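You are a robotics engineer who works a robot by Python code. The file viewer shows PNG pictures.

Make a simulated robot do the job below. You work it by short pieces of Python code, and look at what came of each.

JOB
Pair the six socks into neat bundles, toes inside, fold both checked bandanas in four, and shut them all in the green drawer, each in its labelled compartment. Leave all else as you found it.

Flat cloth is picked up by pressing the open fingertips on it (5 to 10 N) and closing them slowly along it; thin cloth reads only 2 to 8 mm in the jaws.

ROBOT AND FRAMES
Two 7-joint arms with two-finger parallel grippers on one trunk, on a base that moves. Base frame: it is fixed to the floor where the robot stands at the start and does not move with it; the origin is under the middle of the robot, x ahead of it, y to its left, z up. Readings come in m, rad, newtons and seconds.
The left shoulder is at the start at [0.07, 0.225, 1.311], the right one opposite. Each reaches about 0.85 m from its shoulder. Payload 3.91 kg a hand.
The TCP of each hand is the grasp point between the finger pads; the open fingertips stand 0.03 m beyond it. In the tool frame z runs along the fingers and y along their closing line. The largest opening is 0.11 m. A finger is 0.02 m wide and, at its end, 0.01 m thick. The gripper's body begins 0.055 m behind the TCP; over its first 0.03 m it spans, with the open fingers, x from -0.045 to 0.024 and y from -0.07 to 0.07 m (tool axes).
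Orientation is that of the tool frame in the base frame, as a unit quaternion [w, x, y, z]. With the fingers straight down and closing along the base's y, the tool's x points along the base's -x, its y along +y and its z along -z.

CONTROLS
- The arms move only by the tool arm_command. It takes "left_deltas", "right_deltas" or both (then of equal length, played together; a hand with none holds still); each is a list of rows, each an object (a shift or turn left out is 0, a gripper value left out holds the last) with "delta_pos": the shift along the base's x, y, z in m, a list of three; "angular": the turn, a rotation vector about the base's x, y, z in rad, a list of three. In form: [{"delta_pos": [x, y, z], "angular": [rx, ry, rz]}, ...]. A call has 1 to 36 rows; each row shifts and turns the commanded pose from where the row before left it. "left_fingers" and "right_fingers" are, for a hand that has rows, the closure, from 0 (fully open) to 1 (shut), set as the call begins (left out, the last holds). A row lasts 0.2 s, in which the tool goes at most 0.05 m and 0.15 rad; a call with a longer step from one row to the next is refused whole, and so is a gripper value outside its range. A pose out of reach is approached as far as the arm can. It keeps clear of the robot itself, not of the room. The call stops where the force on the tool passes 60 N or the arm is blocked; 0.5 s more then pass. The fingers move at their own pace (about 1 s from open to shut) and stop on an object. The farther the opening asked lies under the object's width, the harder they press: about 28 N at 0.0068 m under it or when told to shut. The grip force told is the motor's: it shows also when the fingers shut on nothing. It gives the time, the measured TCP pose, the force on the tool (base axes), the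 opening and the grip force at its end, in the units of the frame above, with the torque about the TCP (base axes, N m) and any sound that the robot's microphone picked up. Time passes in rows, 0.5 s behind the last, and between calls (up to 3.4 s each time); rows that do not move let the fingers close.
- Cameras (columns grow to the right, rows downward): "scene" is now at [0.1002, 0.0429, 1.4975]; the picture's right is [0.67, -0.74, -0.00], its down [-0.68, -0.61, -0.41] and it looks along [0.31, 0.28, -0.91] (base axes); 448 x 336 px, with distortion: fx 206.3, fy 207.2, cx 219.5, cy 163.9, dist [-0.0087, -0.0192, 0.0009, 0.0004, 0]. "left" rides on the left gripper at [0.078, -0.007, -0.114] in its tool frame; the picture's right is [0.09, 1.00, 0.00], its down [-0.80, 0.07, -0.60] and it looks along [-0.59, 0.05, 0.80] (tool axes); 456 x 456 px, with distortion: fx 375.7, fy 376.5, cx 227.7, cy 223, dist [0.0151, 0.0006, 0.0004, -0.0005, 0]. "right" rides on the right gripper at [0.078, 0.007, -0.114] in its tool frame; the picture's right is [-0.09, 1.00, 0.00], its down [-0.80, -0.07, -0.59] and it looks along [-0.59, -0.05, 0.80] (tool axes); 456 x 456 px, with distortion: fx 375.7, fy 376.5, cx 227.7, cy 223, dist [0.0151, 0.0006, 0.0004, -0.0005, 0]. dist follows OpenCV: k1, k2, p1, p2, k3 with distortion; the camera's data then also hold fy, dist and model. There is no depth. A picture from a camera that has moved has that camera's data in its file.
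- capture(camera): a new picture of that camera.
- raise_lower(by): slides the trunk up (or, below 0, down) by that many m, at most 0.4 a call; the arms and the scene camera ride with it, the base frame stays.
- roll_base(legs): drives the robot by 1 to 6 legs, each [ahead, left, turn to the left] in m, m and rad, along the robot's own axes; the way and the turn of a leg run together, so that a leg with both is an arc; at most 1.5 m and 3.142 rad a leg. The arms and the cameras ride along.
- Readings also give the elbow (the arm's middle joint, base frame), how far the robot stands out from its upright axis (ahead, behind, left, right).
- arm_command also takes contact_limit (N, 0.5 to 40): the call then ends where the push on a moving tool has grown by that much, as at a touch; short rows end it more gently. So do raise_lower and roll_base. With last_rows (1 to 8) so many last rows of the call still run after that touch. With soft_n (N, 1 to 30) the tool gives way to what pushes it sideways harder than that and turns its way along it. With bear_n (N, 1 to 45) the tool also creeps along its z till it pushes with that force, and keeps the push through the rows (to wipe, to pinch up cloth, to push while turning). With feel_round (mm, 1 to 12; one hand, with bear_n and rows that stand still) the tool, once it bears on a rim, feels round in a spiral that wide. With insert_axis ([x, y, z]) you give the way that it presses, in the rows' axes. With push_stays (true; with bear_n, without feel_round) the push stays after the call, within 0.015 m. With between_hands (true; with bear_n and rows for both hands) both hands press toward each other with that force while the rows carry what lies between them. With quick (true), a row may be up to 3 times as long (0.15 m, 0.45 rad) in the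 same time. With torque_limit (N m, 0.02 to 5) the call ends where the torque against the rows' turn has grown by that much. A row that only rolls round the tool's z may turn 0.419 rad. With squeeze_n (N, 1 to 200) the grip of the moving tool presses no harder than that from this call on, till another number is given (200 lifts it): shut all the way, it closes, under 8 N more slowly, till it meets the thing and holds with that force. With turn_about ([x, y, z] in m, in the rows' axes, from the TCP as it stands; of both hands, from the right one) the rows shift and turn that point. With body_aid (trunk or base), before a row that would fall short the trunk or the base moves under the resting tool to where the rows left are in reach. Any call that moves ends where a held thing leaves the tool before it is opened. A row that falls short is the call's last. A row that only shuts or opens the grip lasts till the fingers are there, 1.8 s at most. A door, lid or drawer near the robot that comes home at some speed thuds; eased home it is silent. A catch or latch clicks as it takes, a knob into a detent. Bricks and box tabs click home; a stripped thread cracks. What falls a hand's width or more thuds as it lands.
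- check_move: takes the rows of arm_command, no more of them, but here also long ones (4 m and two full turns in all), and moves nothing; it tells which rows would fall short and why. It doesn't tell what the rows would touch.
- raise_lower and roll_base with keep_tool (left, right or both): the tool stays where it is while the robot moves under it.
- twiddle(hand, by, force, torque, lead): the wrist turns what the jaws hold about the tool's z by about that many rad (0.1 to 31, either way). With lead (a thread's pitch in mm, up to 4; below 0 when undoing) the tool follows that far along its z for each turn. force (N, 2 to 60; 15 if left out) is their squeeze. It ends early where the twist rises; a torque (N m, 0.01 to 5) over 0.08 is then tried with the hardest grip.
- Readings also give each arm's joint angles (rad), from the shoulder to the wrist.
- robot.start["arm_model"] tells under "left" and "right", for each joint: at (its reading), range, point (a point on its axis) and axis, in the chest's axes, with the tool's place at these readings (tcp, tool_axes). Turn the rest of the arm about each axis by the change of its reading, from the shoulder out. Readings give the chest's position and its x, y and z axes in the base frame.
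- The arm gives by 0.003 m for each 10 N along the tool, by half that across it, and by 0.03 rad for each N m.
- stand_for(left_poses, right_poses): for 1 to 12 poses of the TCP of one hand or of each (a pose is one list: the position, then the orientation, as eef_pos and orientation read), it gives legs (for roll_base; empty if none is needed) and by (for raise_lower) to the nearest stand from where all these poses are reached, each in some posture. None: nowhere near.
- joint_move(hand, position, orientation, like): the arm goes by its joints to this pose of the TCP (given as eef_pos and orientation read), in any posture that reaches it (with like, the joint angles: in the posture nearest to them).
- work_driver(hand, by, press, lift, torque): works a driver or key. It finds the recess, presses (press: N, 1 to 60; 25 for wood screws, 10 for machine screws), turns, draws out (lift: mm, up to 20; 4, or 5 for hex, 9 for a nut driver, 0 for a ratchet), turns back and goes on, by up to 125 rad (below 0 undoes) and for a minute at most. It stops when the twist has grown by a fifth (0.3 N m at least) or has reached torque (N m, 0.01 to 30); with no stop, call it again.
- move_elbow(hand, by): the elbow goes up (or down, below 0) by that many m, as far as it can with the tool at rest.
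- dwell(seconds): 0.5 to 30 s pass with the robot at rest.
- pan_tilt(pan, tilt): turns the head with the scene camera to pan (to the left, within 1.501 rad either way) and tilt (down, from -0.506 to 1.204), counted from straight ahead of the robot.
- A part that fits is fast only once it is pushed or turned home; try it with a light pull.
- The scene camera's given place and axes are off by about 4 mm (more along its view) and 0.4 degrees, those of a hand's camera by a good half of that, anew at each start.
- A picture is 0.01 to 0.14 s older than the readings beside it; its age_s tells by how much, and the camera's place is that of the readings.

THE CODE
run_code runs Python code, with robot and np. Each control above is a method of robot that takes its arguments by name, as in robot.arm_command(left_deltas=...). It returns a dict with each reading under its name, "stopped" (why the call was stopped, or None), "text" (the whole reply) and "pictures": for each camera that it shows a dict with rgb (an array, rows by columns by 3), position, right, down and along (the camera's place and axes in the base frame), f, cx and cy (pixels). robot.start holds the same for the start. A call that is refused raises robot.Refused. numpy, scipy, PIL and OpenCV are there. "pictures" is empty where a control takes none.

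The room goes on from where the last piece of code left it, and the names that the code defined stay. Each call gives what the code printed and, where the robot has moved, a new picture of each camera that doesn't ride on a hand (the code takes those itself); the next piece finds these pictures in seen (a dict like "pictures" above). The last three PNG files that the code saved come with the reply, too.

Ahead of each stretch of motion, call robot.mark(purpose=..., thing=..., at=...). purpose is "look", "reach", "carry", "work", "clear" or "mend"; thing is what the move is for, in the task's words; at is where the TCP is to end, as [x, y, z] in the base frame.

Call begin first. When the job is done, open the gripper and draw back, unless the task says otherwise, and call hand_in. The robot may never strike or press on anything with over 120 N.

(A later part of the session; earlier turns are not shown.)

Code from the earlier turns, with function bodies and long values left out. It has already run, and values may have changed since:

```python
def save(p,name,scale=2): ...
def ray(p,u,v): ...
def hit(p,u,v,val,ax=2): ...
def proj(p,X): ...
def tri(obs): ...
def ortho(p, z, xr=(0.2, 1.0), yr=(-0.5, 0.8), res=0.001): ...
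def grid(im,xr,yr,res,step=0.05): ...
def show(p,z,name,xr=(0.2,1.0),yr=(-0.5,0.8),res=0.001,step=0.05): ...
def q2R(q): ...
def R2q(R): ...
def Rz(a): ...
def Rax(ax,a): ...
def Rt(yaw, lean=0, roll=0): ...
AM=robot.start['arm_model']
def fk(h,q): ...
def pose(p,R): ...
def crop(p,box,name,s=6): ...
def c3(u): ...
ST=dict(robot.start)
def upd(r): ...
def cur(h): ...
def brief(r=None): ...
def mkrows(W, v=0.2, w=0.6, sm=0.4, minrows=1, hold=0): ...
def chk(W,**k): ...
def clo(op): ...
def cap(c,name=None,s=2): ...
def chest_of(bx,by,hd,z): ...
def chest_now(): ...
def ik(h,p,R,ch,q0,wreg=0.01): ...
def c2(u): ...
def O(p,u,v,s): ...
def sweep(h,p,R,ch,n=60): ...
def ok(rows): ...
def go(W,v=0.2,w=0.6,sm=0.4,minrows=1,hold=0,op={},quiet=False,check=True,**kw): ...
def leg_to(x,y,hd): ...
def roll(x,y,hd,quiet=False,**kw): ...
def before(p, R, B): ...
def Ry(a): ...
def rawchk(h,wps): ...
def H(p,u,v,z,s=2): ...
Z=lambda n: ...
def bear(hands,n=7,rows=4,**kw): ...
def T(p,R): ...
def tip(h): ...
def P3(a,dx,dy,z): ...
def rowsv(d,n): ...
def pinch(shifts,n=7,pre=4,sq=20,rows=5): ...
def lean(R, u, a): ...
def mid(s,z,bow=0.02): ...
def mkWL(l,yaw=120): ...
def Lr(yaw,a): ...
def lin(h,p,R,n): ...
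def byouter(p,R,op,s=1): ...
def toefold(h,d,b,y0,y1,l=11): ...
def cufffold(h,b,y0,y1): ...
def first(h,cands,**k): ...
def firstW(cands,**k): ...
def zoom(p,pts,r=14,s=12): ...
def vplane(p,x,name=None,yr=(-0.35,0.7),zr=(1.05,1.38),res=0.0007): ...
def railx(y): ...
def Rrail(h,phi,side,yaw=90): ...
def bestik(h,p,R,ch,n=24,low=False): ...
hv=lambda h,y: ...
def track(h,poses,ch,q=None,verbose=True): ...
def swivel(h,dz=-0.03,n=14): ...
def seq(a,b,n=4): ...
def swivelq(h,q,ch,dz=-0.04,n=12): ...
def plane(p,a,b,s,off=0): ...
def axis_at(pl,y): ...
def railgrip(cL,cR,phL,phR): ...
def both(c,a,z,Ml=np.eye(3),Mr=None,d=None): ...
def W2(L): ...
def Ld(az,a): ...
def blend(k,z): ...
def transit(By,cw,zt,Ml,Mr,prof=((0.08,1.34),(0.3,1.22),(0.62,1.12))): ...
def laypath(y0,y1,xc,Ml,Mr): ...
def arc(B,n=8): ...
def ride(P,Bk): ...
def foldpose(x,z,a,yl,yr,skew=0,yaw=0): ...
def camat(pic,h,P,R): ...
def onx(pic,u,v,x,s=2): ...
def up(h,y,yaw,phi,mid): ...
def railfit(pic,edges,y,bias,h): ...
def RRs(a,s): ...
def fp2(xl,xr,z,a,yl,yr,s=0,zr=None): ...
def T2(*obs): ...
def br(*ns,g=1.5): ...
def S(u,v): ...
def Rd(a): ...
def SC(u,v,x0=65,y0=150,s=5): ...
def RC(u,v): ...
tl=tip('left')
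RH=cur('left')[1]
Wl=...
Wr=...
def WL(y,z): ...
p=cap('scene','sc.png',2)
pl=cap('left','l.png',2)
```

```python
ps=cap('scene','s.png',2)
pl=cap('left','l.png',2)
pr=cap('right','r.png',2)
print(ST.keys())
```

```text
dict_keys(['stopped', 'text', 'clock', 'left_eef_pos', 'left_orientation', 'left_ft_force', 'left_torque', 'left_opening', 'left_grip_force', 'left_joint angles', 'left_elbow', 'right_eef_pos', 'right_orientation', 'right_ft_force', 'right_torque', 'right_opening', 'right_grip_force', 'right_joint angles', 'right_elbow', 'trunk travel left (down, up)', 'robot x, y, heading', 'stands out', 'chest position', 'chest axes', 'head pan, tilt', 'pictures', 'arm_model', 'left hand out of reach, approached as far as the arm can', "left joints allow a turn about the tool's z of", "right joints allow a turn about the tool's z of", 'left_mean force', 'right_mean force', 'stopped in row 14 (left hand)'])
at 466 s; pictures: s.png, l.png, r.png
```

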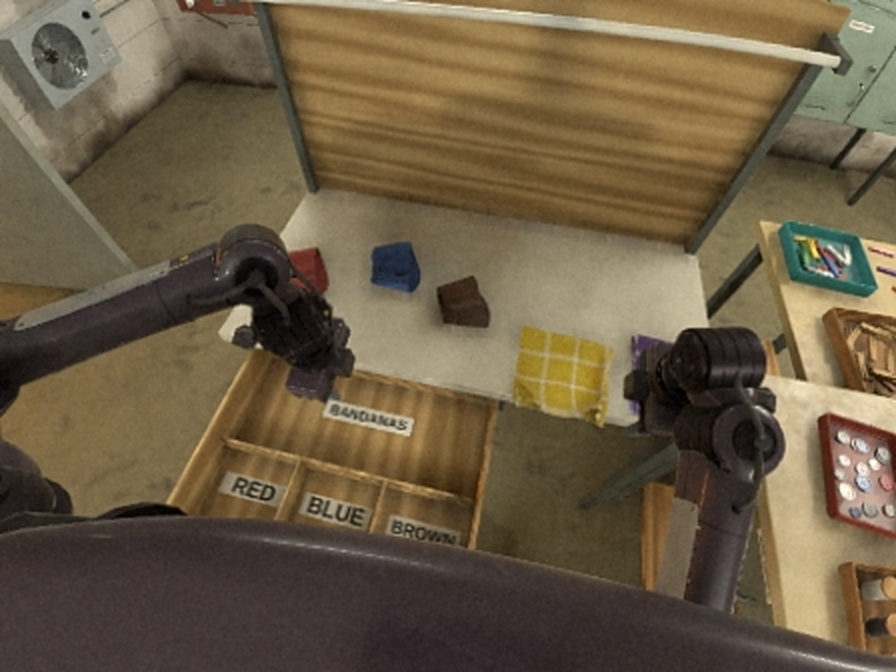

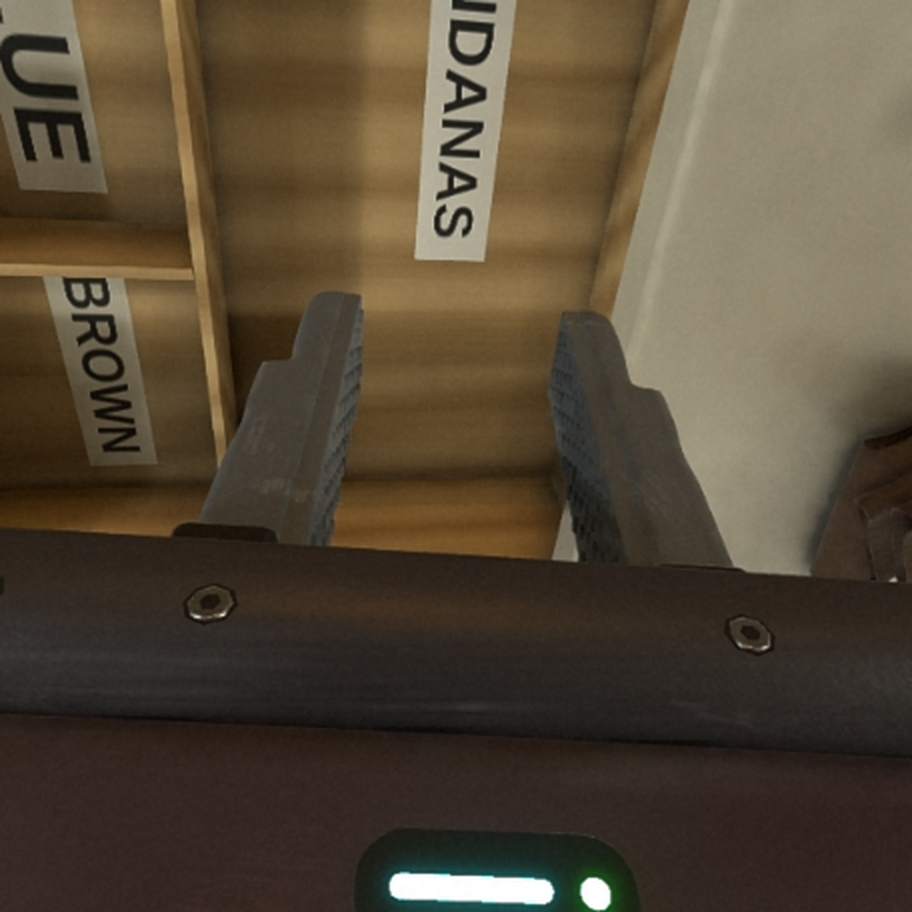

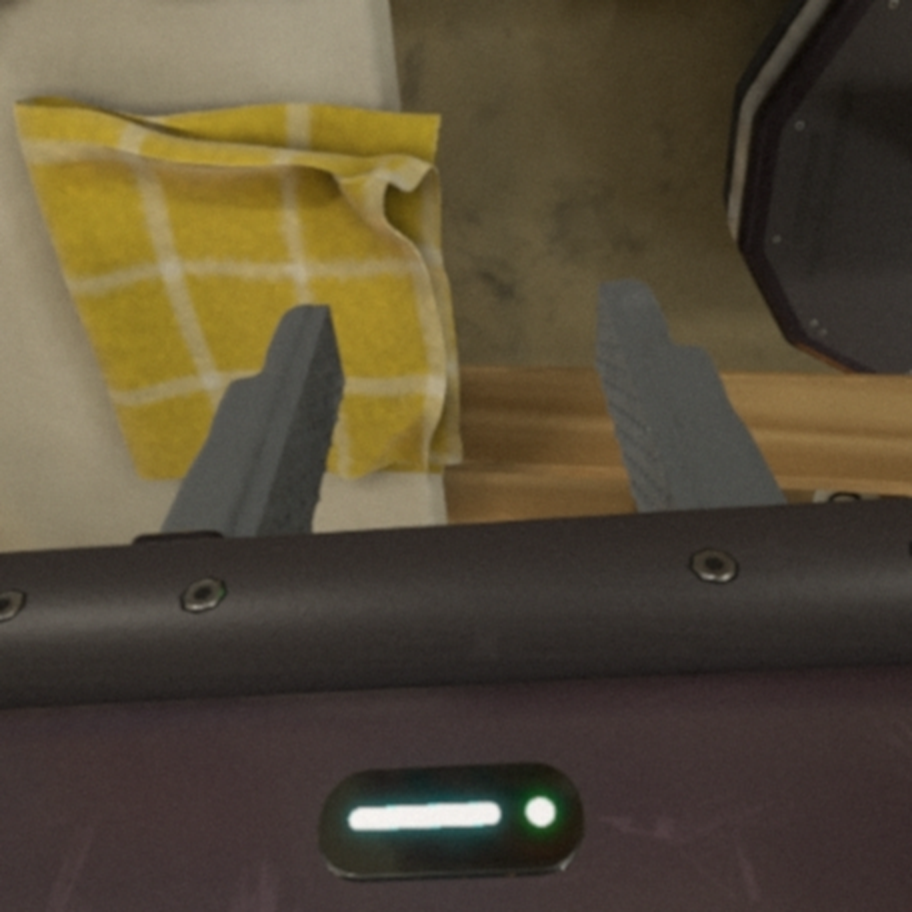

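```python
show(ps,0.805,'o.png',xr=(0.25,0.7),yr=(-0.4,0.15),res=0.0006,step=0.05)
for B,z in [((-0.15,-0.035,-2),1.28),((-0.13,-0.03,0),1.28),((-0.15,-0.035,-2),1.335)]:
    ch=chest_of(*B,z)
    for h,p,R in [('left',(0.475,-0.02,0.803),Rt(-90)),('right',(0.508,-0.25,0.803),Rt(90)),('left',(0.475,-0.02,0.87),Rt(-90)),('right',(0.508,-0.25,0.87),Rt(90))]:
        P,RR=T(p,R)
        q,e,a,pts=ik(h,P,RR,ch,np.array(ST[h+'_joint angles']))
        lo,hi=np.array(AM[h]['range']).T
        print(B,z,h,p,q.round(2),round(e,4),round(a,2),'margin',np.minimum(q-lo,hi-q).min().round(2),'elb',pts[3].round(2))
```

```text
(-0.15, -0.035, -2) 1.28 left (0.475, -0.02, 0.803) [ 1.02 -0.15 -0.43  0.3  -0.85 -1.18 -0.37] 0.0002 0.07 margin 0.25 elb [0.19 0.12 1.14]
(-0.15, -0.035, -2) 1.28 right (0.508, -0.25, 0.803) [ 0.86 -0.02 -0.05  0.55 -0.13 -1.41 -1.43] 0.0001 0.03 margin 0.38 elb [ 0.16 -0.26  1.1 ]
(-0.15, -0.035, -2) 1.28 left (0.475, -0.02, 0.87) [ 1.17 -0.14 -0.54  0.28 -1.26 -1.1   0.04] 0.0001 0.06 margin 0.21 elb [0.21 0.13 1.18]
(-0.15, -0.035, -2) 1.28 right (0.508, -0.25, 0.87) [ 0.82 -0.03 -0.01  0.81 -0.19 -1.63 -1.39] 0.0001 0.02 margin 0.37 elb [ 0.15 -0.26  1.09]
(-0.13, -0.03, 0) 1.28 left (0.475, -0.02, 0.803) [ 1.01 -0.18 -0.54  0.33 -0.98 -1.13 -0.2 ] 0.0002 0.06 margin 0.22 elb [0.2  0.13 1.14]
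(-0.13, -0.03, 0) 1.28 right (0.508, -0.25, 0.803) [ 0.69  0.02  0.    0.83 -0.19 -1.52 -1.39] 0.0001 0.02 margin 0.42 elb [ 0.15 -0.26  1.06]
(-0.13, -0.03, 0) 1.28 left (0.475, -0.02, 0.87) [ 1.21 -0.17 -0.8   0.3  -1.37 -0.87  0.23] 0.0002 0.07 margin 0.1 elb [0.22 0.13 1.19]
(-0.13, -0.03, 0) 1.28 right (0.508, -0.25, 0.87) [ 0.69 -0.    0.04  1.02 -0.23 -1.71 -1.37] 0.0 0.01 margin 0.3 elb [ 0.15 -0.25  1.06]
(-0.15, -0.035, -2) 1.335 left (0.475, -0.02, 0.803) [ 0.96 -0.24 -0.28  0.18 -0.25 -1.14 -0.96] 0.0009 0.22 margin 0.14 elb [0.18 0.1  1.19]
(-0.15, -0.035, -2) 1.335 right (0.508, -0.25, 0.803) [ 1.   -0.05 -0.03  0.14 -0.01 -1.13 -1.54] 0.0049 1.16 margin 0.1 elb [ 0.18 -0.26  1.19]
(-0.15, -0.035, -2) 1.335 left (0.475, -0.02, 0.87) [ 1.04 -0.15 -0.45  0.31 -0.93 -1.18 -0.29] 0.0002 0.06 margin 0.25 elb [0.19 0.13 1.2 ]
(-0.15, -0.035, -2) 1.335 right (0.508, -0.25, 0.87) [ 0.84 -0.02 -0.04  0.61 -0.14 -1.46 -1.42] 0.0001 0.03 margin 0.38 elb [ 0.15 -0.26  1.15]
at 466 s; pictures: o.png
```

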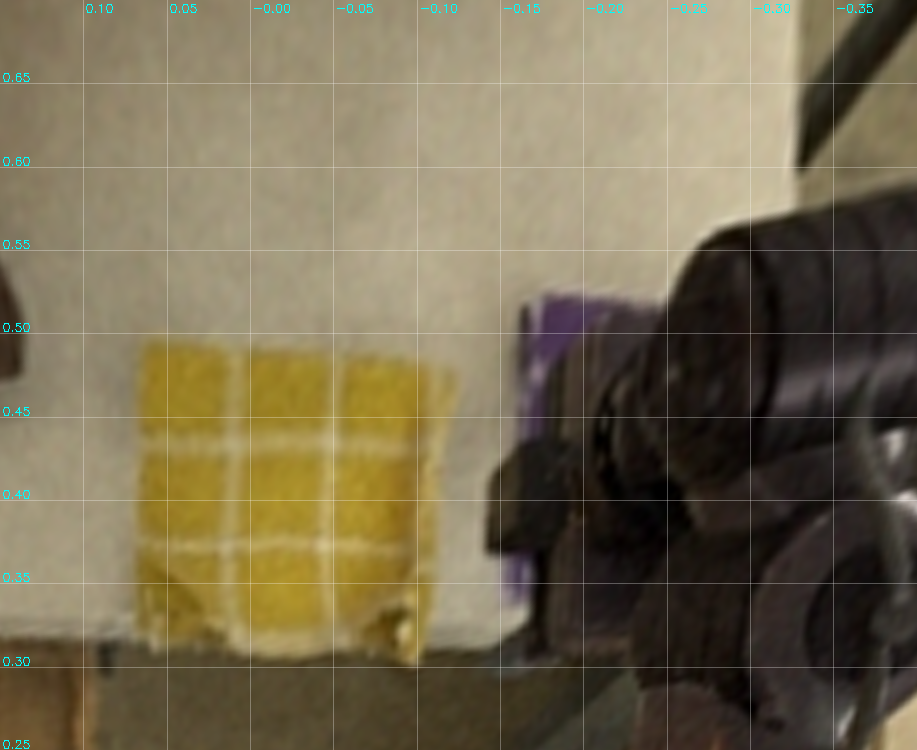

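```python
robot.mark(purpose='reach',thing='both folded bandanas',at=[0.475,-0.02,0.832])
roll(-0.12,-0.035,-2)
r=upd(robot.raise_lower(by=1.28-ST['chest position'][2]));brief(r)
W={'left':[T((0.40,0.05,0.88),Ry(4)@Rt(-91)),T((0.472,-0.02,0.85),Rt(-93))],'right':[T((0.44,-0.25,0.885),Ry(4)@Rt(88)),T((0.503,-0.25,0.85),Rt(86))]}
go(W,v=0.2,op={'left':0.055,'right':0.055})
pl=cap('left','l.png',2);pr=cap('right','r.png',2)
```

```text
left [0.2707 0.1952 0.9563] z [ 0.15 -0.02 -0.99] y [ 0.99 -0.05  0.15] F [-0.8 -0.1 -0.9] open 0.0398 gf 0.1 q [ 0.7   1.07 -0.99  2.09 -1.45 -0.55  0.83] elb [0.076, 0.444, 1.22]
right [ 0.2863 -0.2558  0.9788] z [ 0.17 -0.   -0.99] y [-0.98  0.05 -0.17] F [-1.2 -0.3  1.1] open 0.0551 gf 0.1 q [-0.14 -0.13  0.09  2.14 -0.36 -1.84 -1.34] elb [-0.08, -0.218, 1.037]
base [-0.1233, -0.0299, -0.037] chest [-0.1179, -0.0285, 1.3346] out [0.46, 0.26, 0.56, 0.32] t 467.8
left [0.2706 0.196  0.9021] z [ 0.15 -0.02 -0.99] y [ 0.99 -0.05  0.15] F [ 1.9  0.2 -1.3] open 0.0398 gf 0.1 q [ 0.7   1.07 -0.99  2.09 -1.45 -0.55  0.83] elb [0.076, 0.444, 1.165]
right [ 0.2865 -0.2549  0.9249] z [ 0.17 -0.   -0.99] y [-0.98  0.05 -0.17] F [-0.3  0.1  0.6] open 0.0551 gf 0.1 q [-0.14 -0.13  0.09  2.14 -0.36 -1.84 -1.34] elb [-0.0791, -0.218, 0.983]
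base [-0.1233, -0.0297, -0.035] chest [-0.1183, -0.0275, 1.2804] out [0.46, 0.26, 0.56, 0.32] t 469.0
  > left joints allow a turn about the tool's z of: [4.189, -2.618]
  > right joints allow a turn about the tool's z of: [1.222, -2.967]
left [ 0.4729 -0.0229  0.8795] z [-0.  0. -1.] y [ 1.   -0.05 -0.  ] F [ 0.9  1.2 -1.5] open 0.0546 gf 0.0 q [ 1.4  -0.07 -1.82  0.63 -1.29  0.09  0.72] elb [0.247, 0.144, 1.224]
right [ 0.5032 -0.2516  0.8792] z [ 0.  0. -1.] y [-1.    0.07  0.  ] F [-1.3 -1.   1.7] open 0.0551 gf 0.1 q [ 0.66 -0.02  0.01  1.02 -0.26 -1.67 -1.28] elb [0.139, -0.257, 1.055]
base [-0.1233, -0.0298, -0.035] chest [-0.1152, -0.0297, 1.2801] out [0.69, 0.26, 0.28, 0.3] t 471.5
at 471 s; pictures: scene, l.png, r.png
```

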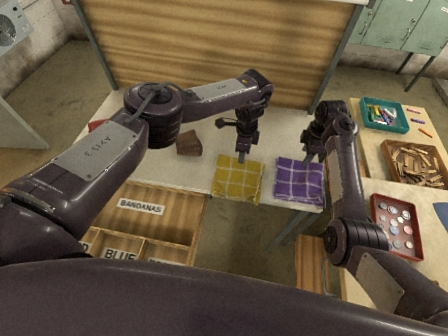

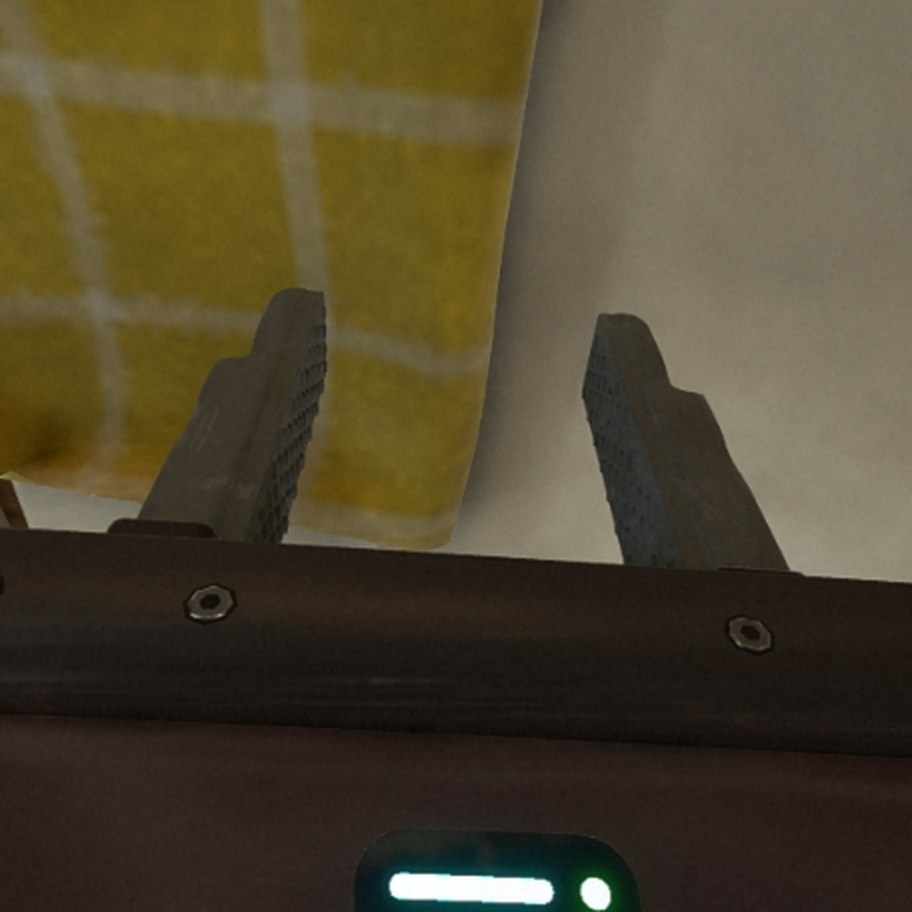

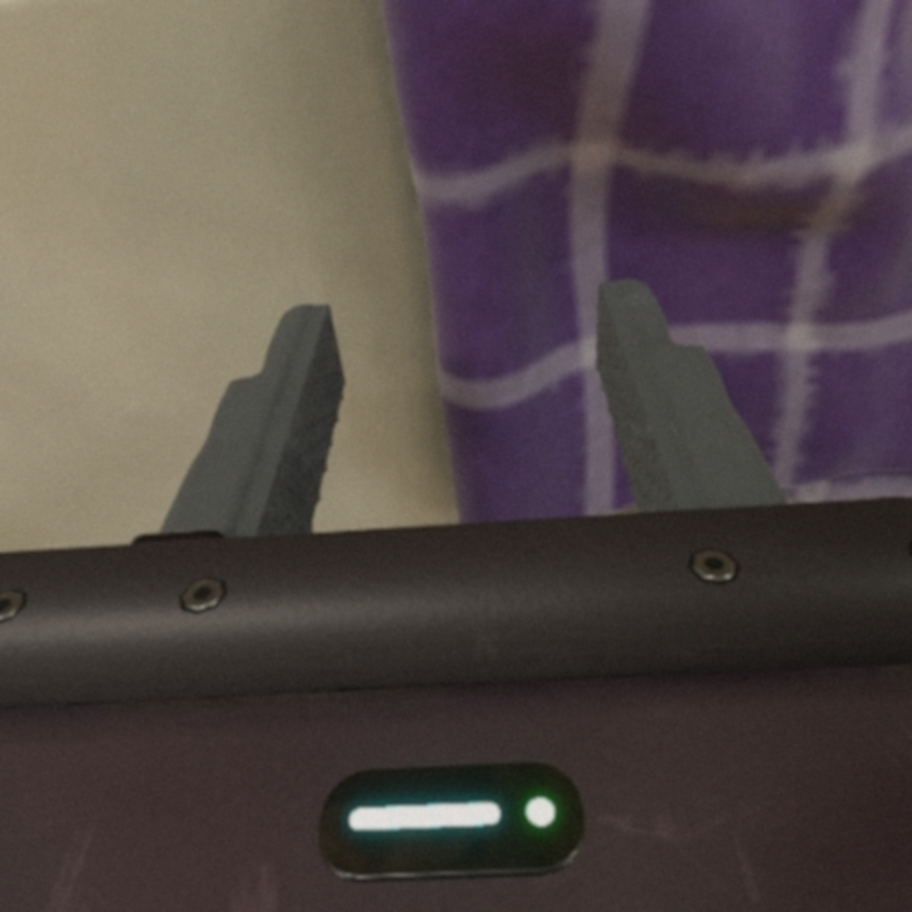

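```python
for z in (0.804,0.81):
    print('L',[H(pl,u,v,z).round(4) for u,v in [(542,5),(516,170),(490,360),(456,540)]])
    print('R',[H(pr,u,v,z).round(4) for u,v in [(384,5),(416,180),(440,380),(462,520)]])
ps=cap('scene','s.png',2)
show(ps,0.805,'o.png',xr=(0.25,0.7),yr=(-0.4,0.15),res=0.0006,step=0.05)
```

```text
L [array([0.489 , 0.0355, 0.804 ]), array([0.4863, 0.0005, 0.804 ]), array([ 0.4834, -0.053 ,  0.804 ]), array([ 0.4763, -0.1243,  0.804 ])]
R [array([ 0.5097, -0.3105,  0.804 ]), array([ 0.5099, -0.2727,  0.804 ]), array([ 0.5138, -0.2149,  0.804 ]), array([ 0.5159, -0.1595,  0.804 ])]
L [array([0.4884, 0.0361, 0.81  ]), array([0.4858, 0.0022, 0.81  ]), array([ 0.483 , -0.0496,  0.81  ]), array([ 0.4761, -0.1186,  0.81  ])]
R [array([ 0.5091, -0.3111,  0.81  ]), array([ 0.5093, -0.2745,  0.81  ]), array([ 0.5131, -0.2184,  0.81  ]), array([ 0.5151, -0.1648,  0.81  ])]
at 471 s; pictures: s.png, o.png
```

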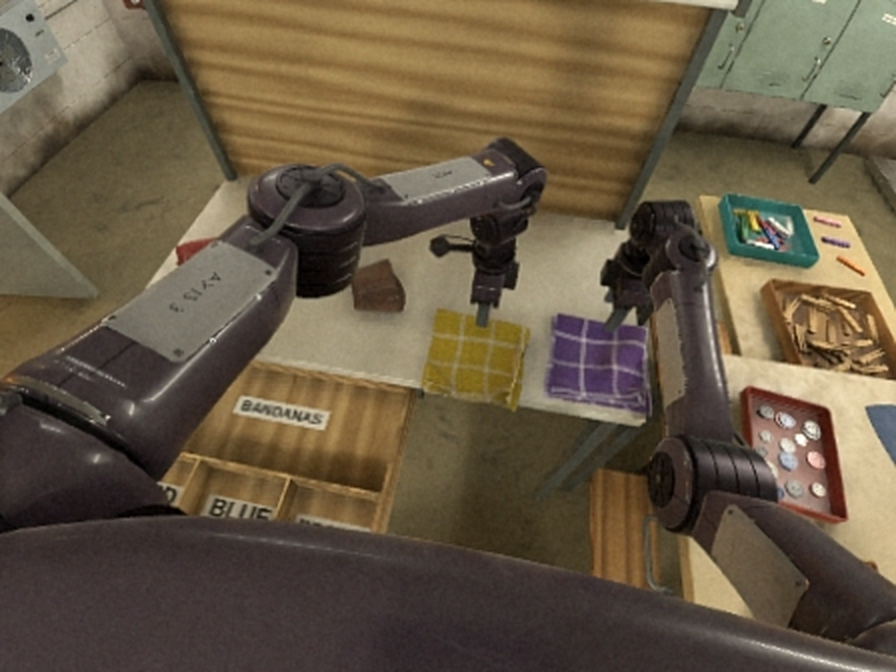

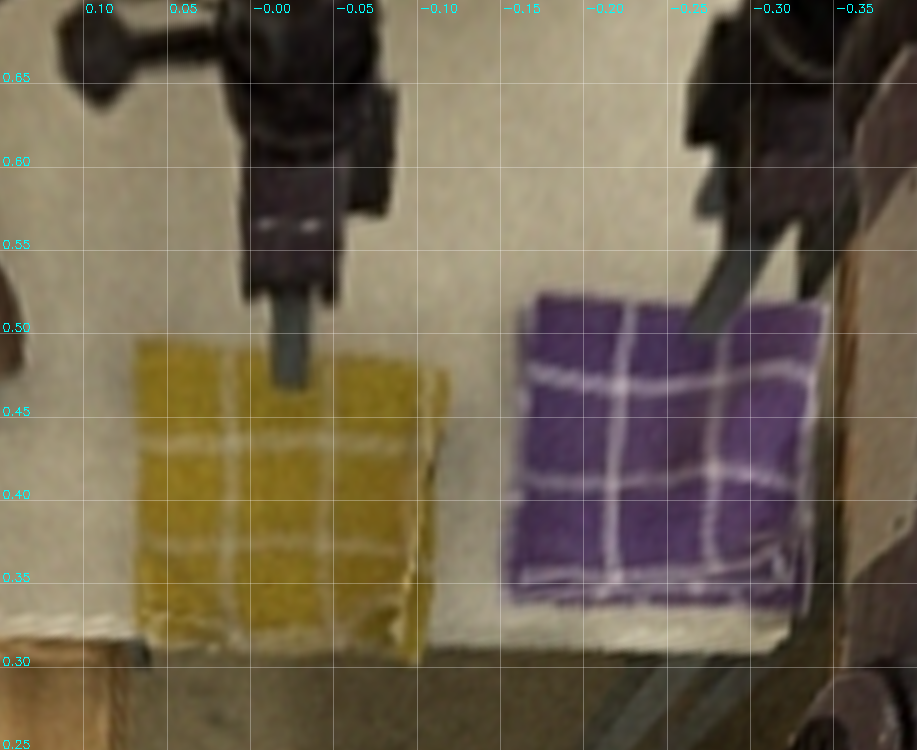

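```python
robot.mark(purpose='reach',thing='closed folds of both bandanas',at=[0.466,-0.024,0.833])
RL=Rz(-4)@Ry(-4)@Rt(-90);RR=Rz(-2.5)@Ry(-4)@Rt(90)
W={'left':[T((0.465,-0.022,0.83),RL),T((0.464,-0.022,0.811),RL)],'right':[T((0.4955,-0.247,0.83),RR),T((0.4945,-0.247,0.811),RR)]}
go(W,v=[0.1,0.06])
bear(['left','right'],n=8,rows=5)
print(tip('left'),tip('right'))
pl=cap('left','l.png',2);pr=cap('right','r.png',2);br('l.png')
```

```text
> left joints allow a turn about the tool's z of: [4.189, -0.524]
  > right joints allow a turn about the tool's z of: [5.585, -2.618]
left [ 0.468  -0.0226  0.84  ] z [-0.07  0.01 -1.  ] y [ 1.   -0.07 -0.07] F [ 1.8  0.2 -0.6] open 0.0546 gf 0.1 q [ 1.33 -0.26 -2.18  0.32 -1.2   0.46  0.69] elb [0.227, 0.089, 1.201]
right [ 0.4962 -0.2464  0.841 ] z [-0.07  0.   -1.  ] y [-1.    0.05  0.07] F [-0.9 -0.4  1.3] open 0.0551 gf 0.1 q [ 0.69 -0.02 -0.    0.86 -0.25 -1.62 -1.29] elb [0.146, -0.258, 1.061]
base [-0.1233, -0.0298, -0.035] chest [-0.1152, -0.0298, 1.2794] out [0.69, 0.26, 0.29, 0.3] t 474.0
  > left joints allow a turn about the tool's z of: [4.014, -0.349]
  > right joints allow a turn about the tool's z of: [5.585, -2.618]
left [ 0.4675 -0.023   0.8326] z [-0.06  0.01 -1.  ] y [ 1.   -0.07 -0.06] F [-2.1  2.1  9.3] open 0.0541 gf 0.1 q [ 1.31 -0.3  -2.27  0.28 -1.16  0.53  0.72] elb [0.221, 0.082, 1.193]
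right [ 0.495  -0.2463  0.8323] z [-0.07  0.   -1.  ] y [-1.    0.05  0.07] F [-0.8 -0.4  2.1] open 0.0551 gf 0.3 q [ 0.7  -0.02 -0.01  0.82 -0.25 -1.58 -1.29] elb [0.148, -0.259, 1.062]
base [-0.1234, -0.0297, -0.035] chest [-0.1176, -0.0295, 1.2795] out [0.69, 0.26, 0.29, 0.3] t 475.4
[ 0.4656 -0.0228  0.8027] [ 0.493  -0.2463  0.8024]
at 475 s; pictures: scene, r.png, l.png
```

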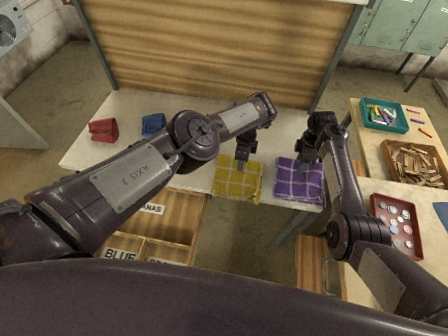

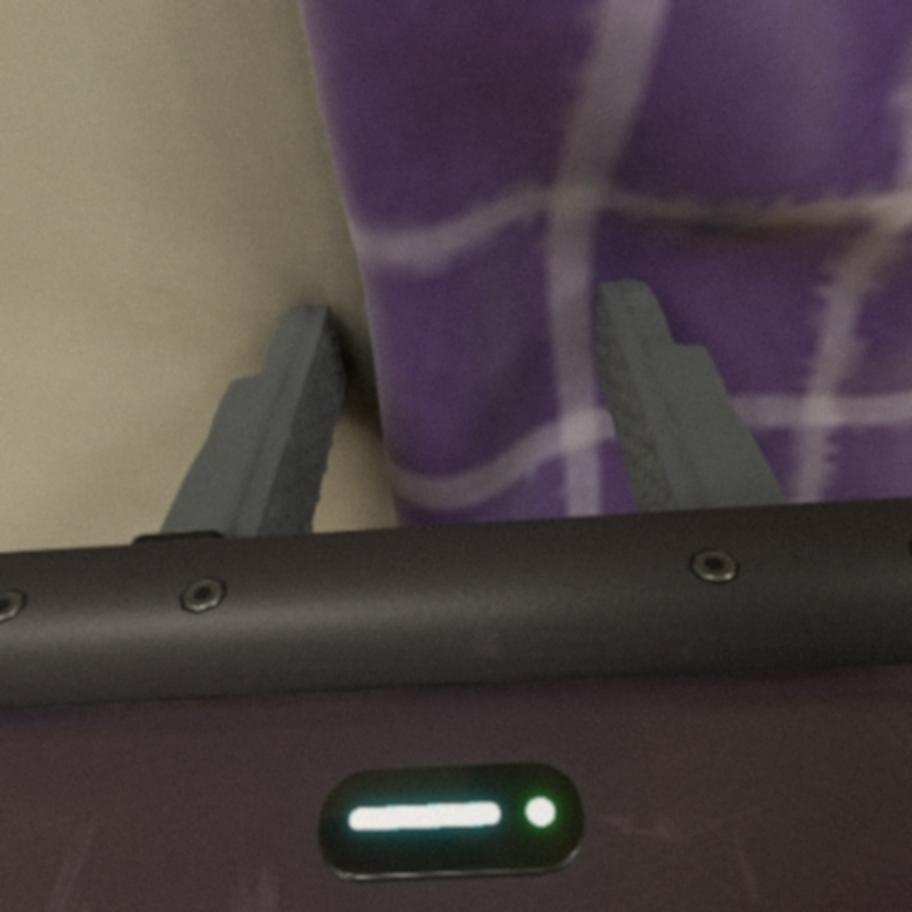

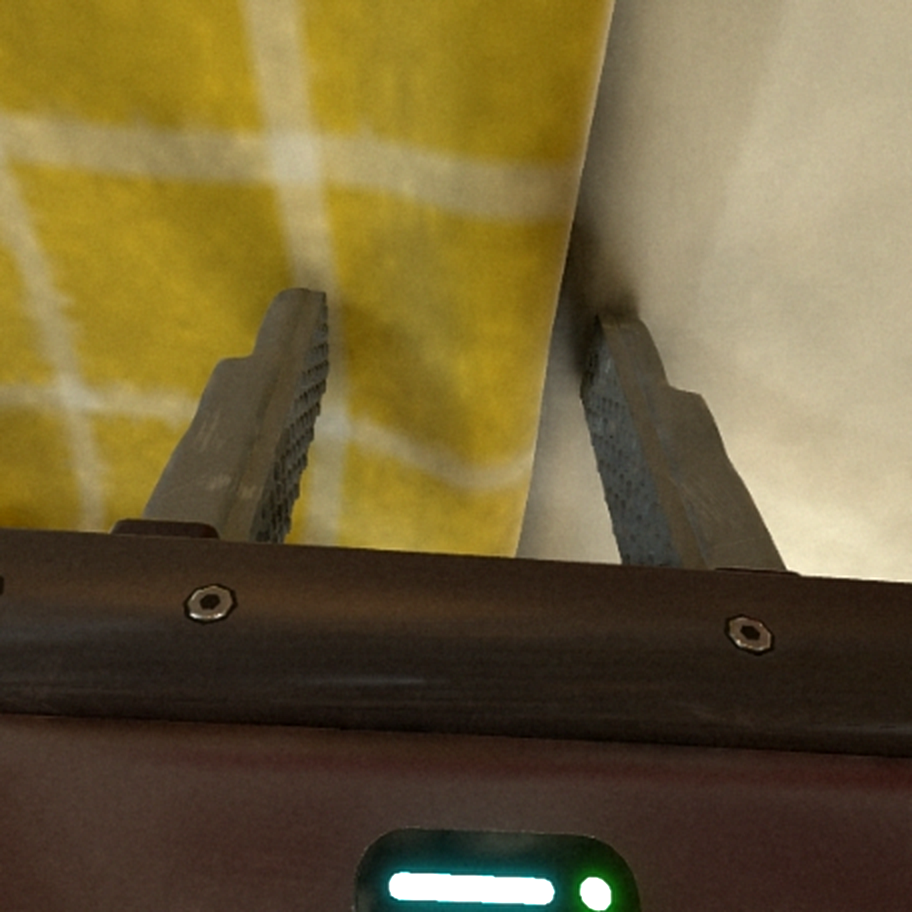

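```python
robot.mark(purpose='work',thing='pinch both bandanas at their closed folds',at=[0.444,-0.021,0.833])
r=pinch({'left':(-0.023,0.0016),'right':(-0.023,0.001)},n=7,pre=3,sq=20,rows=6)
pl=cap('left','l.png',2);pr=cap('right','r.png',2);br('l.png');ps=cap('scene');crop(ps,(200,120,340,220),'s.png',6)
```

```text
pressed [('left', array([ 0.4673, -0.0229,  0.8326]), [-0.1, 1.0, 6.1]), ('right', array([ 0.4951, -0.2463,  0.8321]), [-3.8, -0.2, 6.7])]
  > left joints allow a turn about the tool's z of: [4.189, -2.618]
  > right joints allow a turn about the tool's z of: [5.934, -2.793]
left [ 0.4435 -0.0198  0.832 ] z [-0.07  0.   -1.  ] y [ 1.   -0.07 -0.07] F [ 3.7  0.6 10.1] open 0.007 gf 15.7 q [ 1.35 -0.09 -1.98  0.63 -1.2   0.22  0.76] elb [0.242, 0.138, 1.207]
right [ 0.4726 -0.2449  0.8325] z [-0.06  0.01 -1.  ] y [-1.    0.04  0.07] F [ 0.4 -0.3  9.3] open 0.0081 gf 16.7 q [ 0.59 -0.02  0.01  0.99 -0.28 -1.64 -1.28] elb [0.123, -0.256, 1.041]
base [-0.1233, -0.0298, -0.035] chest [-0.1174, -0.0292, 1.2796] out [0.66, 0.26, 0.28, 0.3] t 478.4
at 479 s; pictures: scene, r.png, l.png, s.png
```

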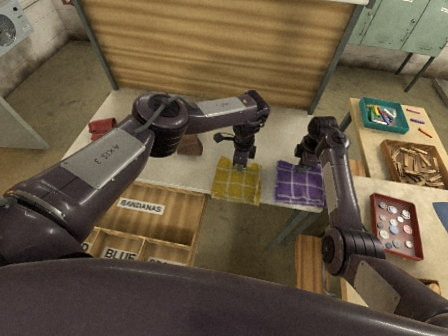

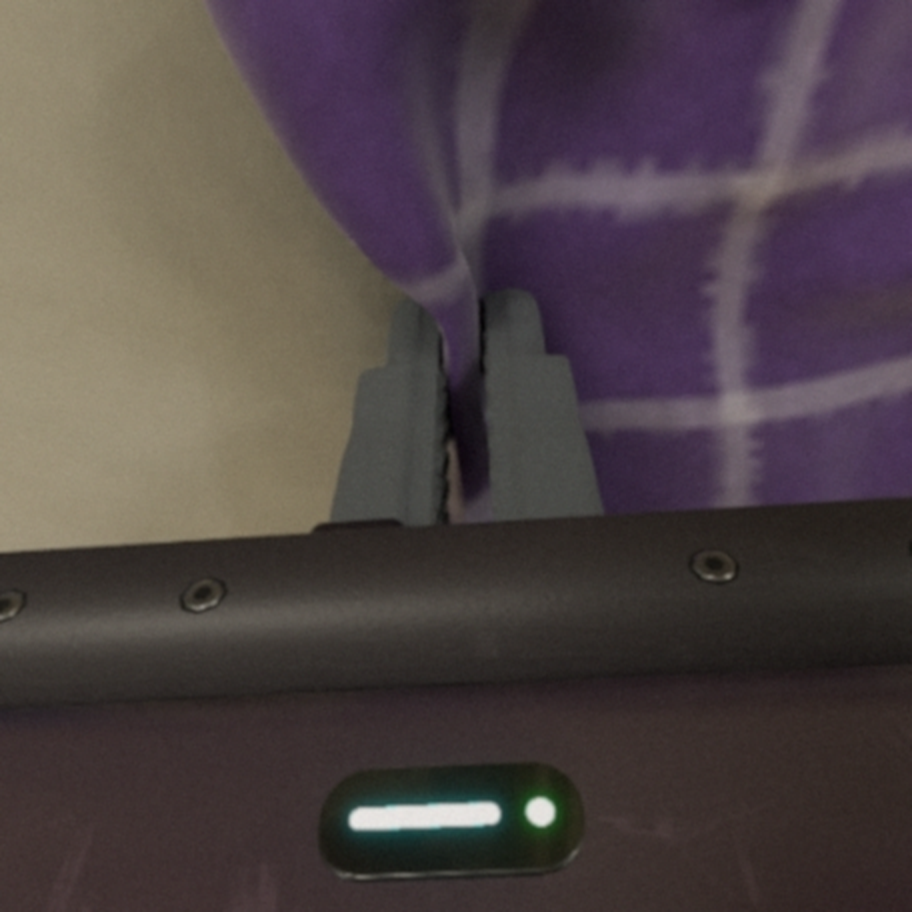

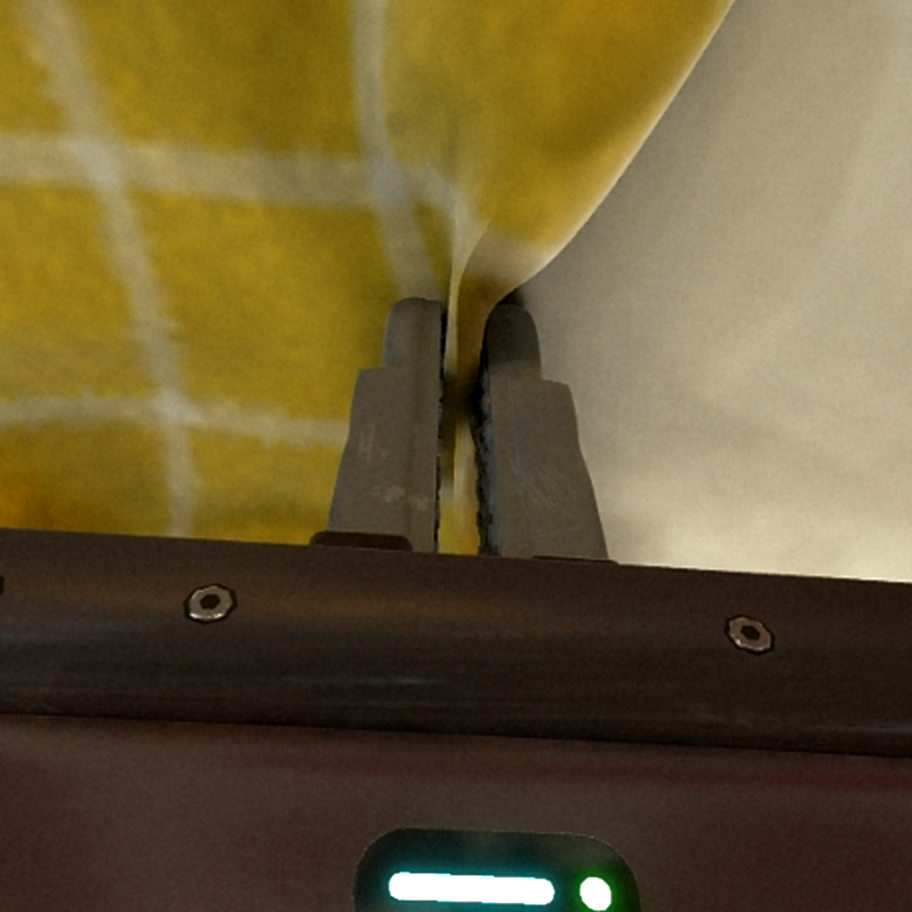

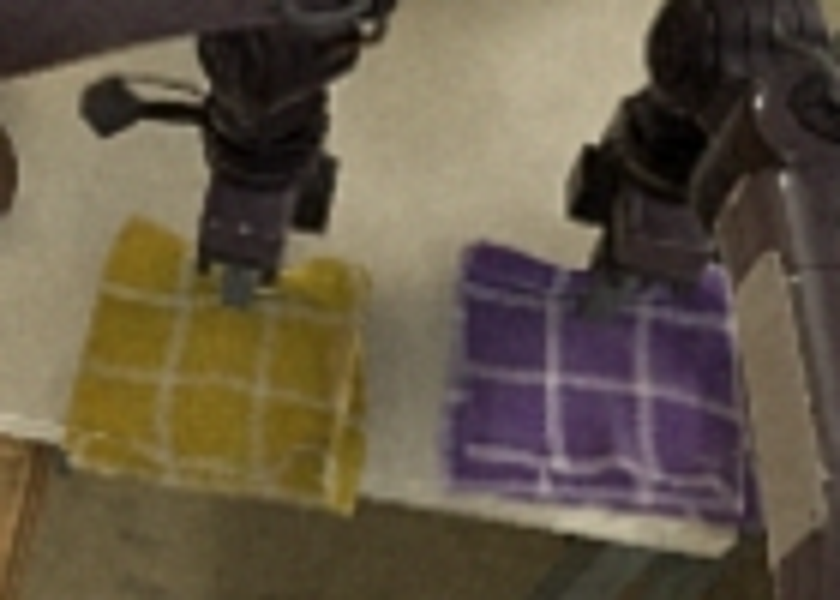

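```python
robot.mark(purpose='carry',thing='both folded bandanas to the BANDANAS compartment',at=[0.42,-0.02,0.92])
RL=Rz(-3)@Ry(4)@Rt(-90);RR=Rz(-2.5)@Ry(4)@Rt(90)
W={'left':[T((0.44,-0.02,0.825),Rz(-4)@Ry(-2)@Rt(-90)),T((0.425,-0.02,0.885),RL)],'right':[T((0.469,-0.245,0.825),Rz(-2.5)@Ry(-2)@Rt(90)),T((0.452,-0.243,0.885),RR)]}
go(W,v=[0.06,0.1])
pl=cap('left','l.png',2);pr=cap('right','r.png',2);br('l.png');ps=cap('scene');crop(ps,(200,120,340,220),'s.png',6)
```

```text
> left joints allow a turn about the tool's z of: [4.538, -2.094]
  > right joints allow a turn about the tool's z of: [0.873, -2.443]
left [ 0.4208 -0.0189  0.9108] z [ 0.07  0.   -1.  ] y [ 1.   -0.06  0.07] F [ 0.  -1.3 -0.9] open 0.0036 gf 15.7 q [ 1.5   0.18 -1.82  1.22 -1.27 -0.04  1.03] elb [0.255, 0.217, 1.253]
right [ 0.4499 -0.2428  0.9111] z [ 0.06 -0.   -1.  ] y [-1.    0.05 -0.07] F [-0.9 -0.3  0. ] open 0.0036 gf 16.3 q [ 0.44 -0.06  0.04  1.43 -0.32 -1.81 -1.26] elb [0.086, -0.243, 1.017]
base [-0.1233, -0.0298, -0.035] chest [-0.1157, -0.0292, 1.2794] out [0.63, 0.26, 0.33, 0.3] t 481.4
at 481 s; pictures: scene, r.png, l.png, s.png
```

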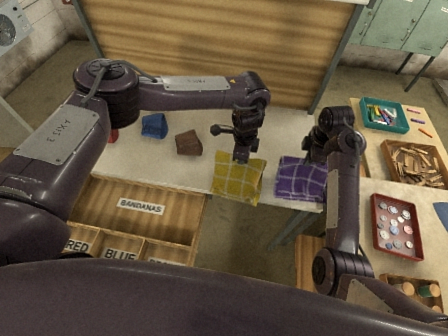

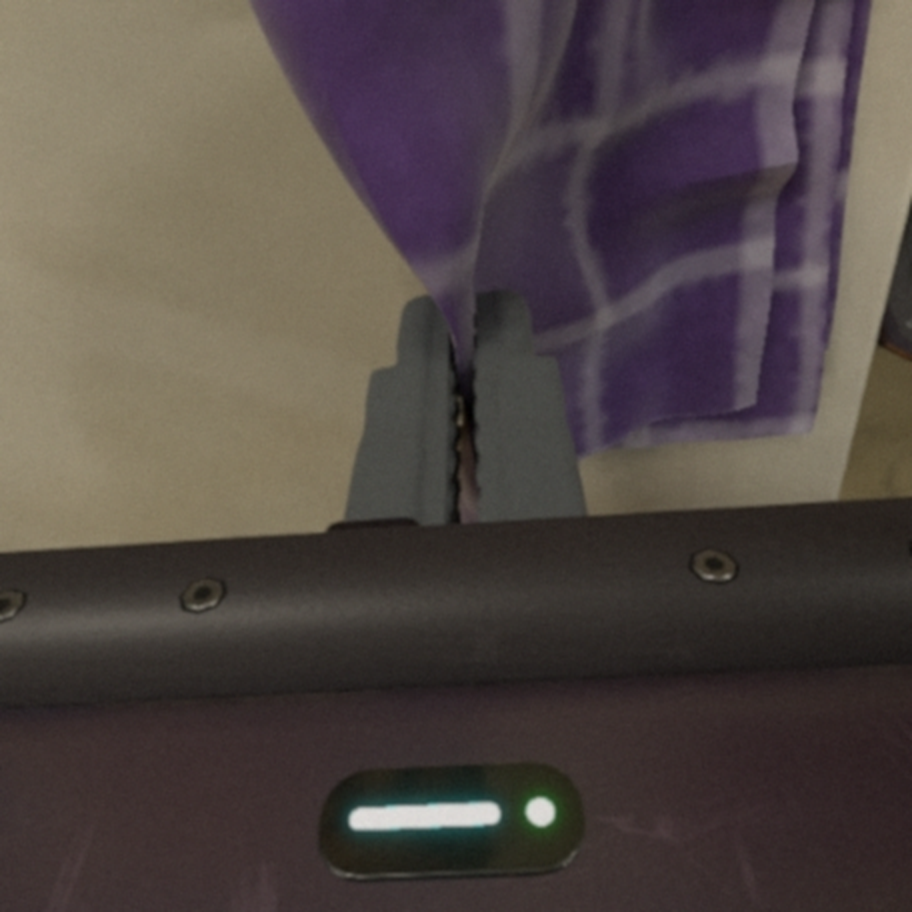

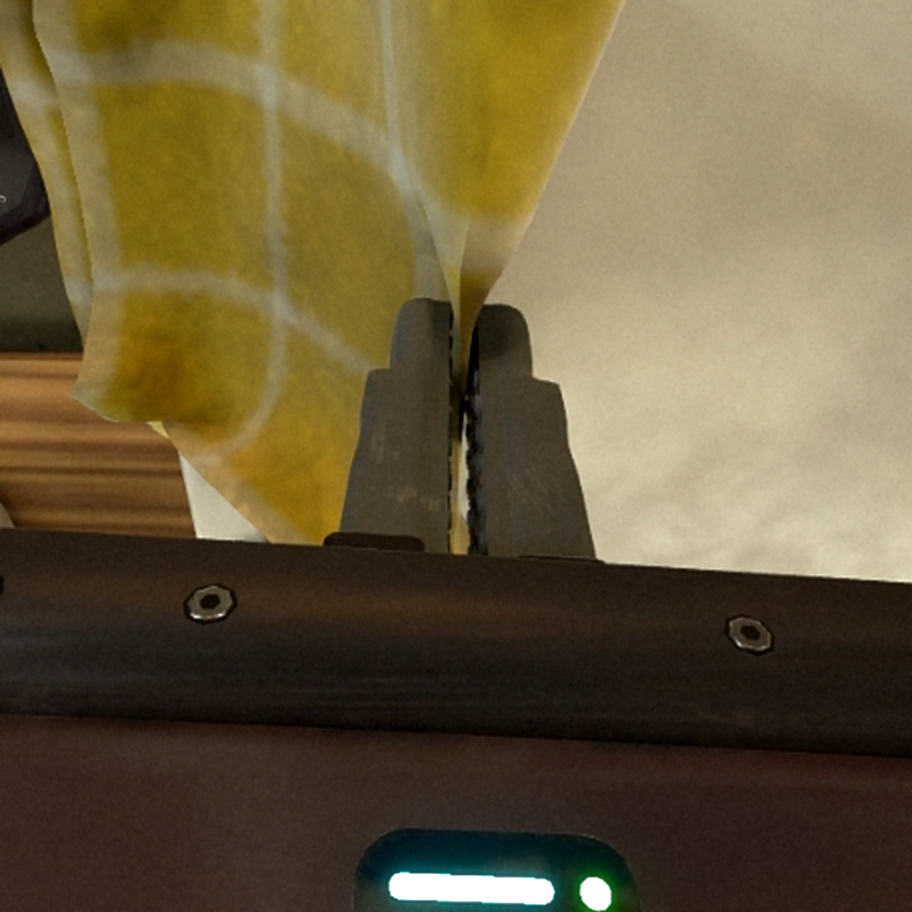

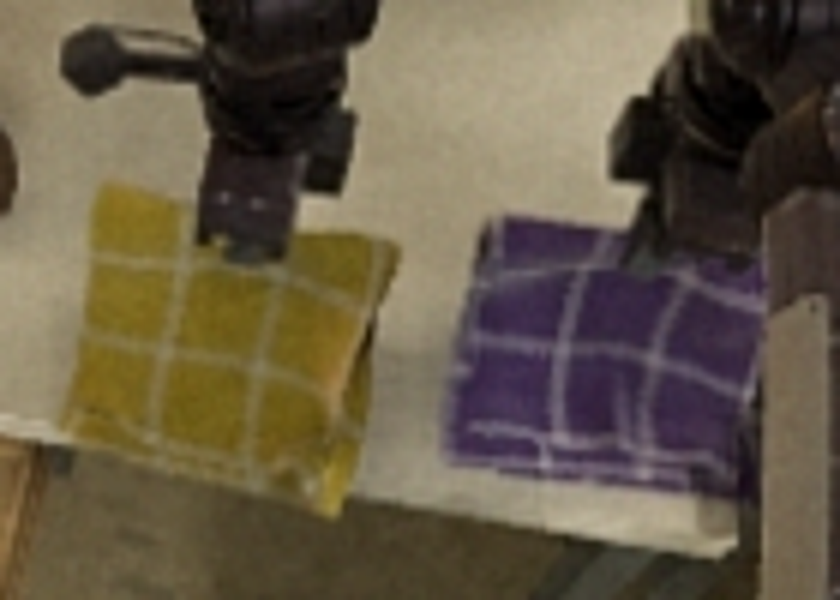

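```python
path=[(0.20,0.99,15),(0.197,0.90,16),(0.195,0.82,18),(0.24,0.75,24),(0.30,0.675,28),(0.26,0.76,28),(0.22,0.86,25)]
for bx in (-0.16,-0.2,-0.24):
  for cz in (1.28,):
    ch=chest_of(bx,0.355,0,cz)
    for h,y,yaw in (('left',0.475,-90),('right',0.24,90)):
        q=np.array(ST[h+'_joint angles']);lo,hi=np.array(AM[h]['range']).T;out=[]
        for x,z,a in path:
            P,R=T((x,y,z),Ry(a)@Rt(yaw))
            q,e,an,pts=ik(h,P,R,ch,q)
            out.append((round(e,4),round(an,1),np.minimum(q-lo,hi-q).min().round(2),int(np.argmin(np.minimum(q-lo,hi-q)))))
        print(bx,cz,h,out)
print(AM['left']['range'])
```

```text
-0.16 1.28 left [(np.float64(0.0), np.float64(0.0), np.float64(0.0), 4), (np.float64(0.0), np.float64(0.0), np.float64(0.17), 4), (np.float64(0.0), np.float64(0.0), np.float64(0.39), 3), (np.float64(0.0), np.float64(0.0), np.float64(0.31), 2), (np.float64(0.0), np.float64(0.0), np.float64(0.21), 2), (np.float64(0.0), np.float64(0.0), np.float64(0.28), 2), (np.float64(0.0), np.float64(0.0), np.float64(0.31), 3)]
-0.16 1.28 right [(np.float64(0.0034), np.float64(1.6), np.float64(0.0), 5), (np.float64(0.0), np.float64(0.0), np.float64(0.18), 3), (np.float64(0.0), np.float64(0.0), np.float64(0.34), 3), (np.float64(0.0), np.float64(0.0), np.float64(0.62), 3), (np.float64(0.0), np.float64(0.0), np.float64(0.76), 1), (np.float64(0.0), np.float64(0.0), np.float64(0.62), 3), (np.float64(0.0), np.float64(0.0), np.float64(0.27), 3)]
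-0.2 1.28 left [(np.float64(0.0), np.float64(0.0), np.float64(0.02), 4), (np.float64(0.0), np.float64(0.0), np.float64(0.2), 4), (np.float64(0.0), np.float64(0.0), np.float64(0.45), 4), (np.float64(0.0), np.float64(0.0), np.float64(0.39), 2), (np.float64(0.0), np.float64(0.0), np.float64(0.3), 2), (np.float64(0.0), np.float64(0.0), np.float64(0.36), 2), (np.float64(0.0), np.float64(0.0), np.float64(0.42), 3)]
-0.2 1.28 right [(np.float64(0.0034), np.float64(1.7), np.float64(0.0), 5), (np.float64(0.0), np.float64(0.0), np.float64(0.27), 5), (np.float64(0.0), np.float64(0.0), np.float64(0.44), 3), (np.float64(0.0), np.float64(0.0), np.float64(0.71), 3), (np.float64(0.0), np.float64(0.0), np.float64(0.65), 1), (np.float64(0.0), np.float64(0.0), np.float64(0.72), 3), (np.float64(0.0), np.float64(0.0), np.float64(0.37), 3)]
-0.24 1.28 left [(np.float64(0.0), np.float64(0.0), np.float64(0.05), 4), (np.float64(0.0), np.float64(0.0), np.float64(0.23), 4), (np.float64(0.0), np.float64(0.0), np.float64(0.47), 4), (np.float64(0.0), np.float64(0.0), np.float64(0.45), 2), (np.float64(0.0), np.float64(0.0), np.float64(0.37), 2), (np.float64(0.0), np.float64(0.0), np.float64(0.42), 2), (np.float64(0.0), np.float64(0.0), np.float64(0.48), 4)]
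-0.24 1.28 right [(np.float64(0.0025), np.float64(1.2), np.float64(0.0), 5), (np.float64(0.0), np.float64(0.0), np.float64(0.27), 5), (np.float64(0.0), np.float64(0.0), np.float64(0.54), 5), (np.float64(0.0), np.float64(0.0), np.float64(0.65), 1), (np.float64(0.0), np.float64(0.0), np.float64(0.56), 1), (np.float64(0.0), np.float64(0.0), np.float64(0.67), 1), (np.float64(0.0), np.float64(0.0), np.float64(0.48), 3)]
[[-1.15192, 2.96706], [-0.40143, 2.56563], [-2.56563, 2.56563], [0.03491, 2.51327], [-1.46608, 1.46608], [-2.00713, 2.00713], [-3.00197, 3.00197]]
at 481 s; pictures: none, as the robot has not moved
```

```python
B=(-0.2,0.355,0.0)
pL,RL=before((0.20,0.478,0.955),Rz(-0.8)@Ry(18)@Rt(-90),B);pR,RR=before((0.197,0.24,0.955),Rz(-0.8)@Ry(18)@Rt(90),B)
print(pL,pR)
robot.mark(purpose='carry',thing='both folded bandanas to the BANDANAS compartment',at=[0.19,0.478,0.98])
W={'left':[T((0.385,-0.012,0.94),Rz(-3)@Ry(10)@Rt(-90)),T((0.34,0.02,0.958),Rz(-3)@Ry(15)@Rt(-90)),T(pL,RL)],
   'right':[T((0.41,-0.235,0.94),Rz(-2.5)@Ry(11)@Rt(90)),T((0.355,-0.21,0.958),Rz(-2.5)@Ry(16)@Rt(90)),T(pR,RR)]}
go(W,v=0.12)
pl=cap('left','l.png',2);pr=cap('right','r.png',2);br('l.png');ps=cap('scene');crop(ps,(160,120,360,270),'s.png',5)
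```

```text
[0.2808 0.0791 0.955 ] [ 0.2694 -0.1586  0.955 ]
  > left joints allow a turn about the tool's z of: [4.712, -1.396]
  > right joints allow a turn about the tool's z of: [0.349, -1.396]
left [0.2709 0.0803 0.9837] z [ 0.31 -0.02 -0.95] y [ 0.95 -0.04  0.31] F [ 1.1 -1.6 -2.1] open 0.0036 gf 15.4 q [ 1.82  0.66 -1.98  2.29 -1.25 -0.34  1.57] elb [0.205, 0.354, 1.332]
right [ 0.2604 -0.1579  0.9833] z [ 0.3  -0.01 -0.95] y [-0.95  0.04 -0.3 ] F [ 1.2 -2.3  0.8] open 0.0036 gf 16.0 q [-0.16  0.02 -0.3   2.33 -0.38 -1.9  -0.93] elb [-0.089, -0.255, 0.98]
base [-0.1233, -0.0298, -0.035] chest [-0.1178, -0.0281, 1.2788] out [0.42, 0.26, 0.47, 0.29] t 484.5
at 486 s; pictures: scene, r.png, l.png, s.png
```

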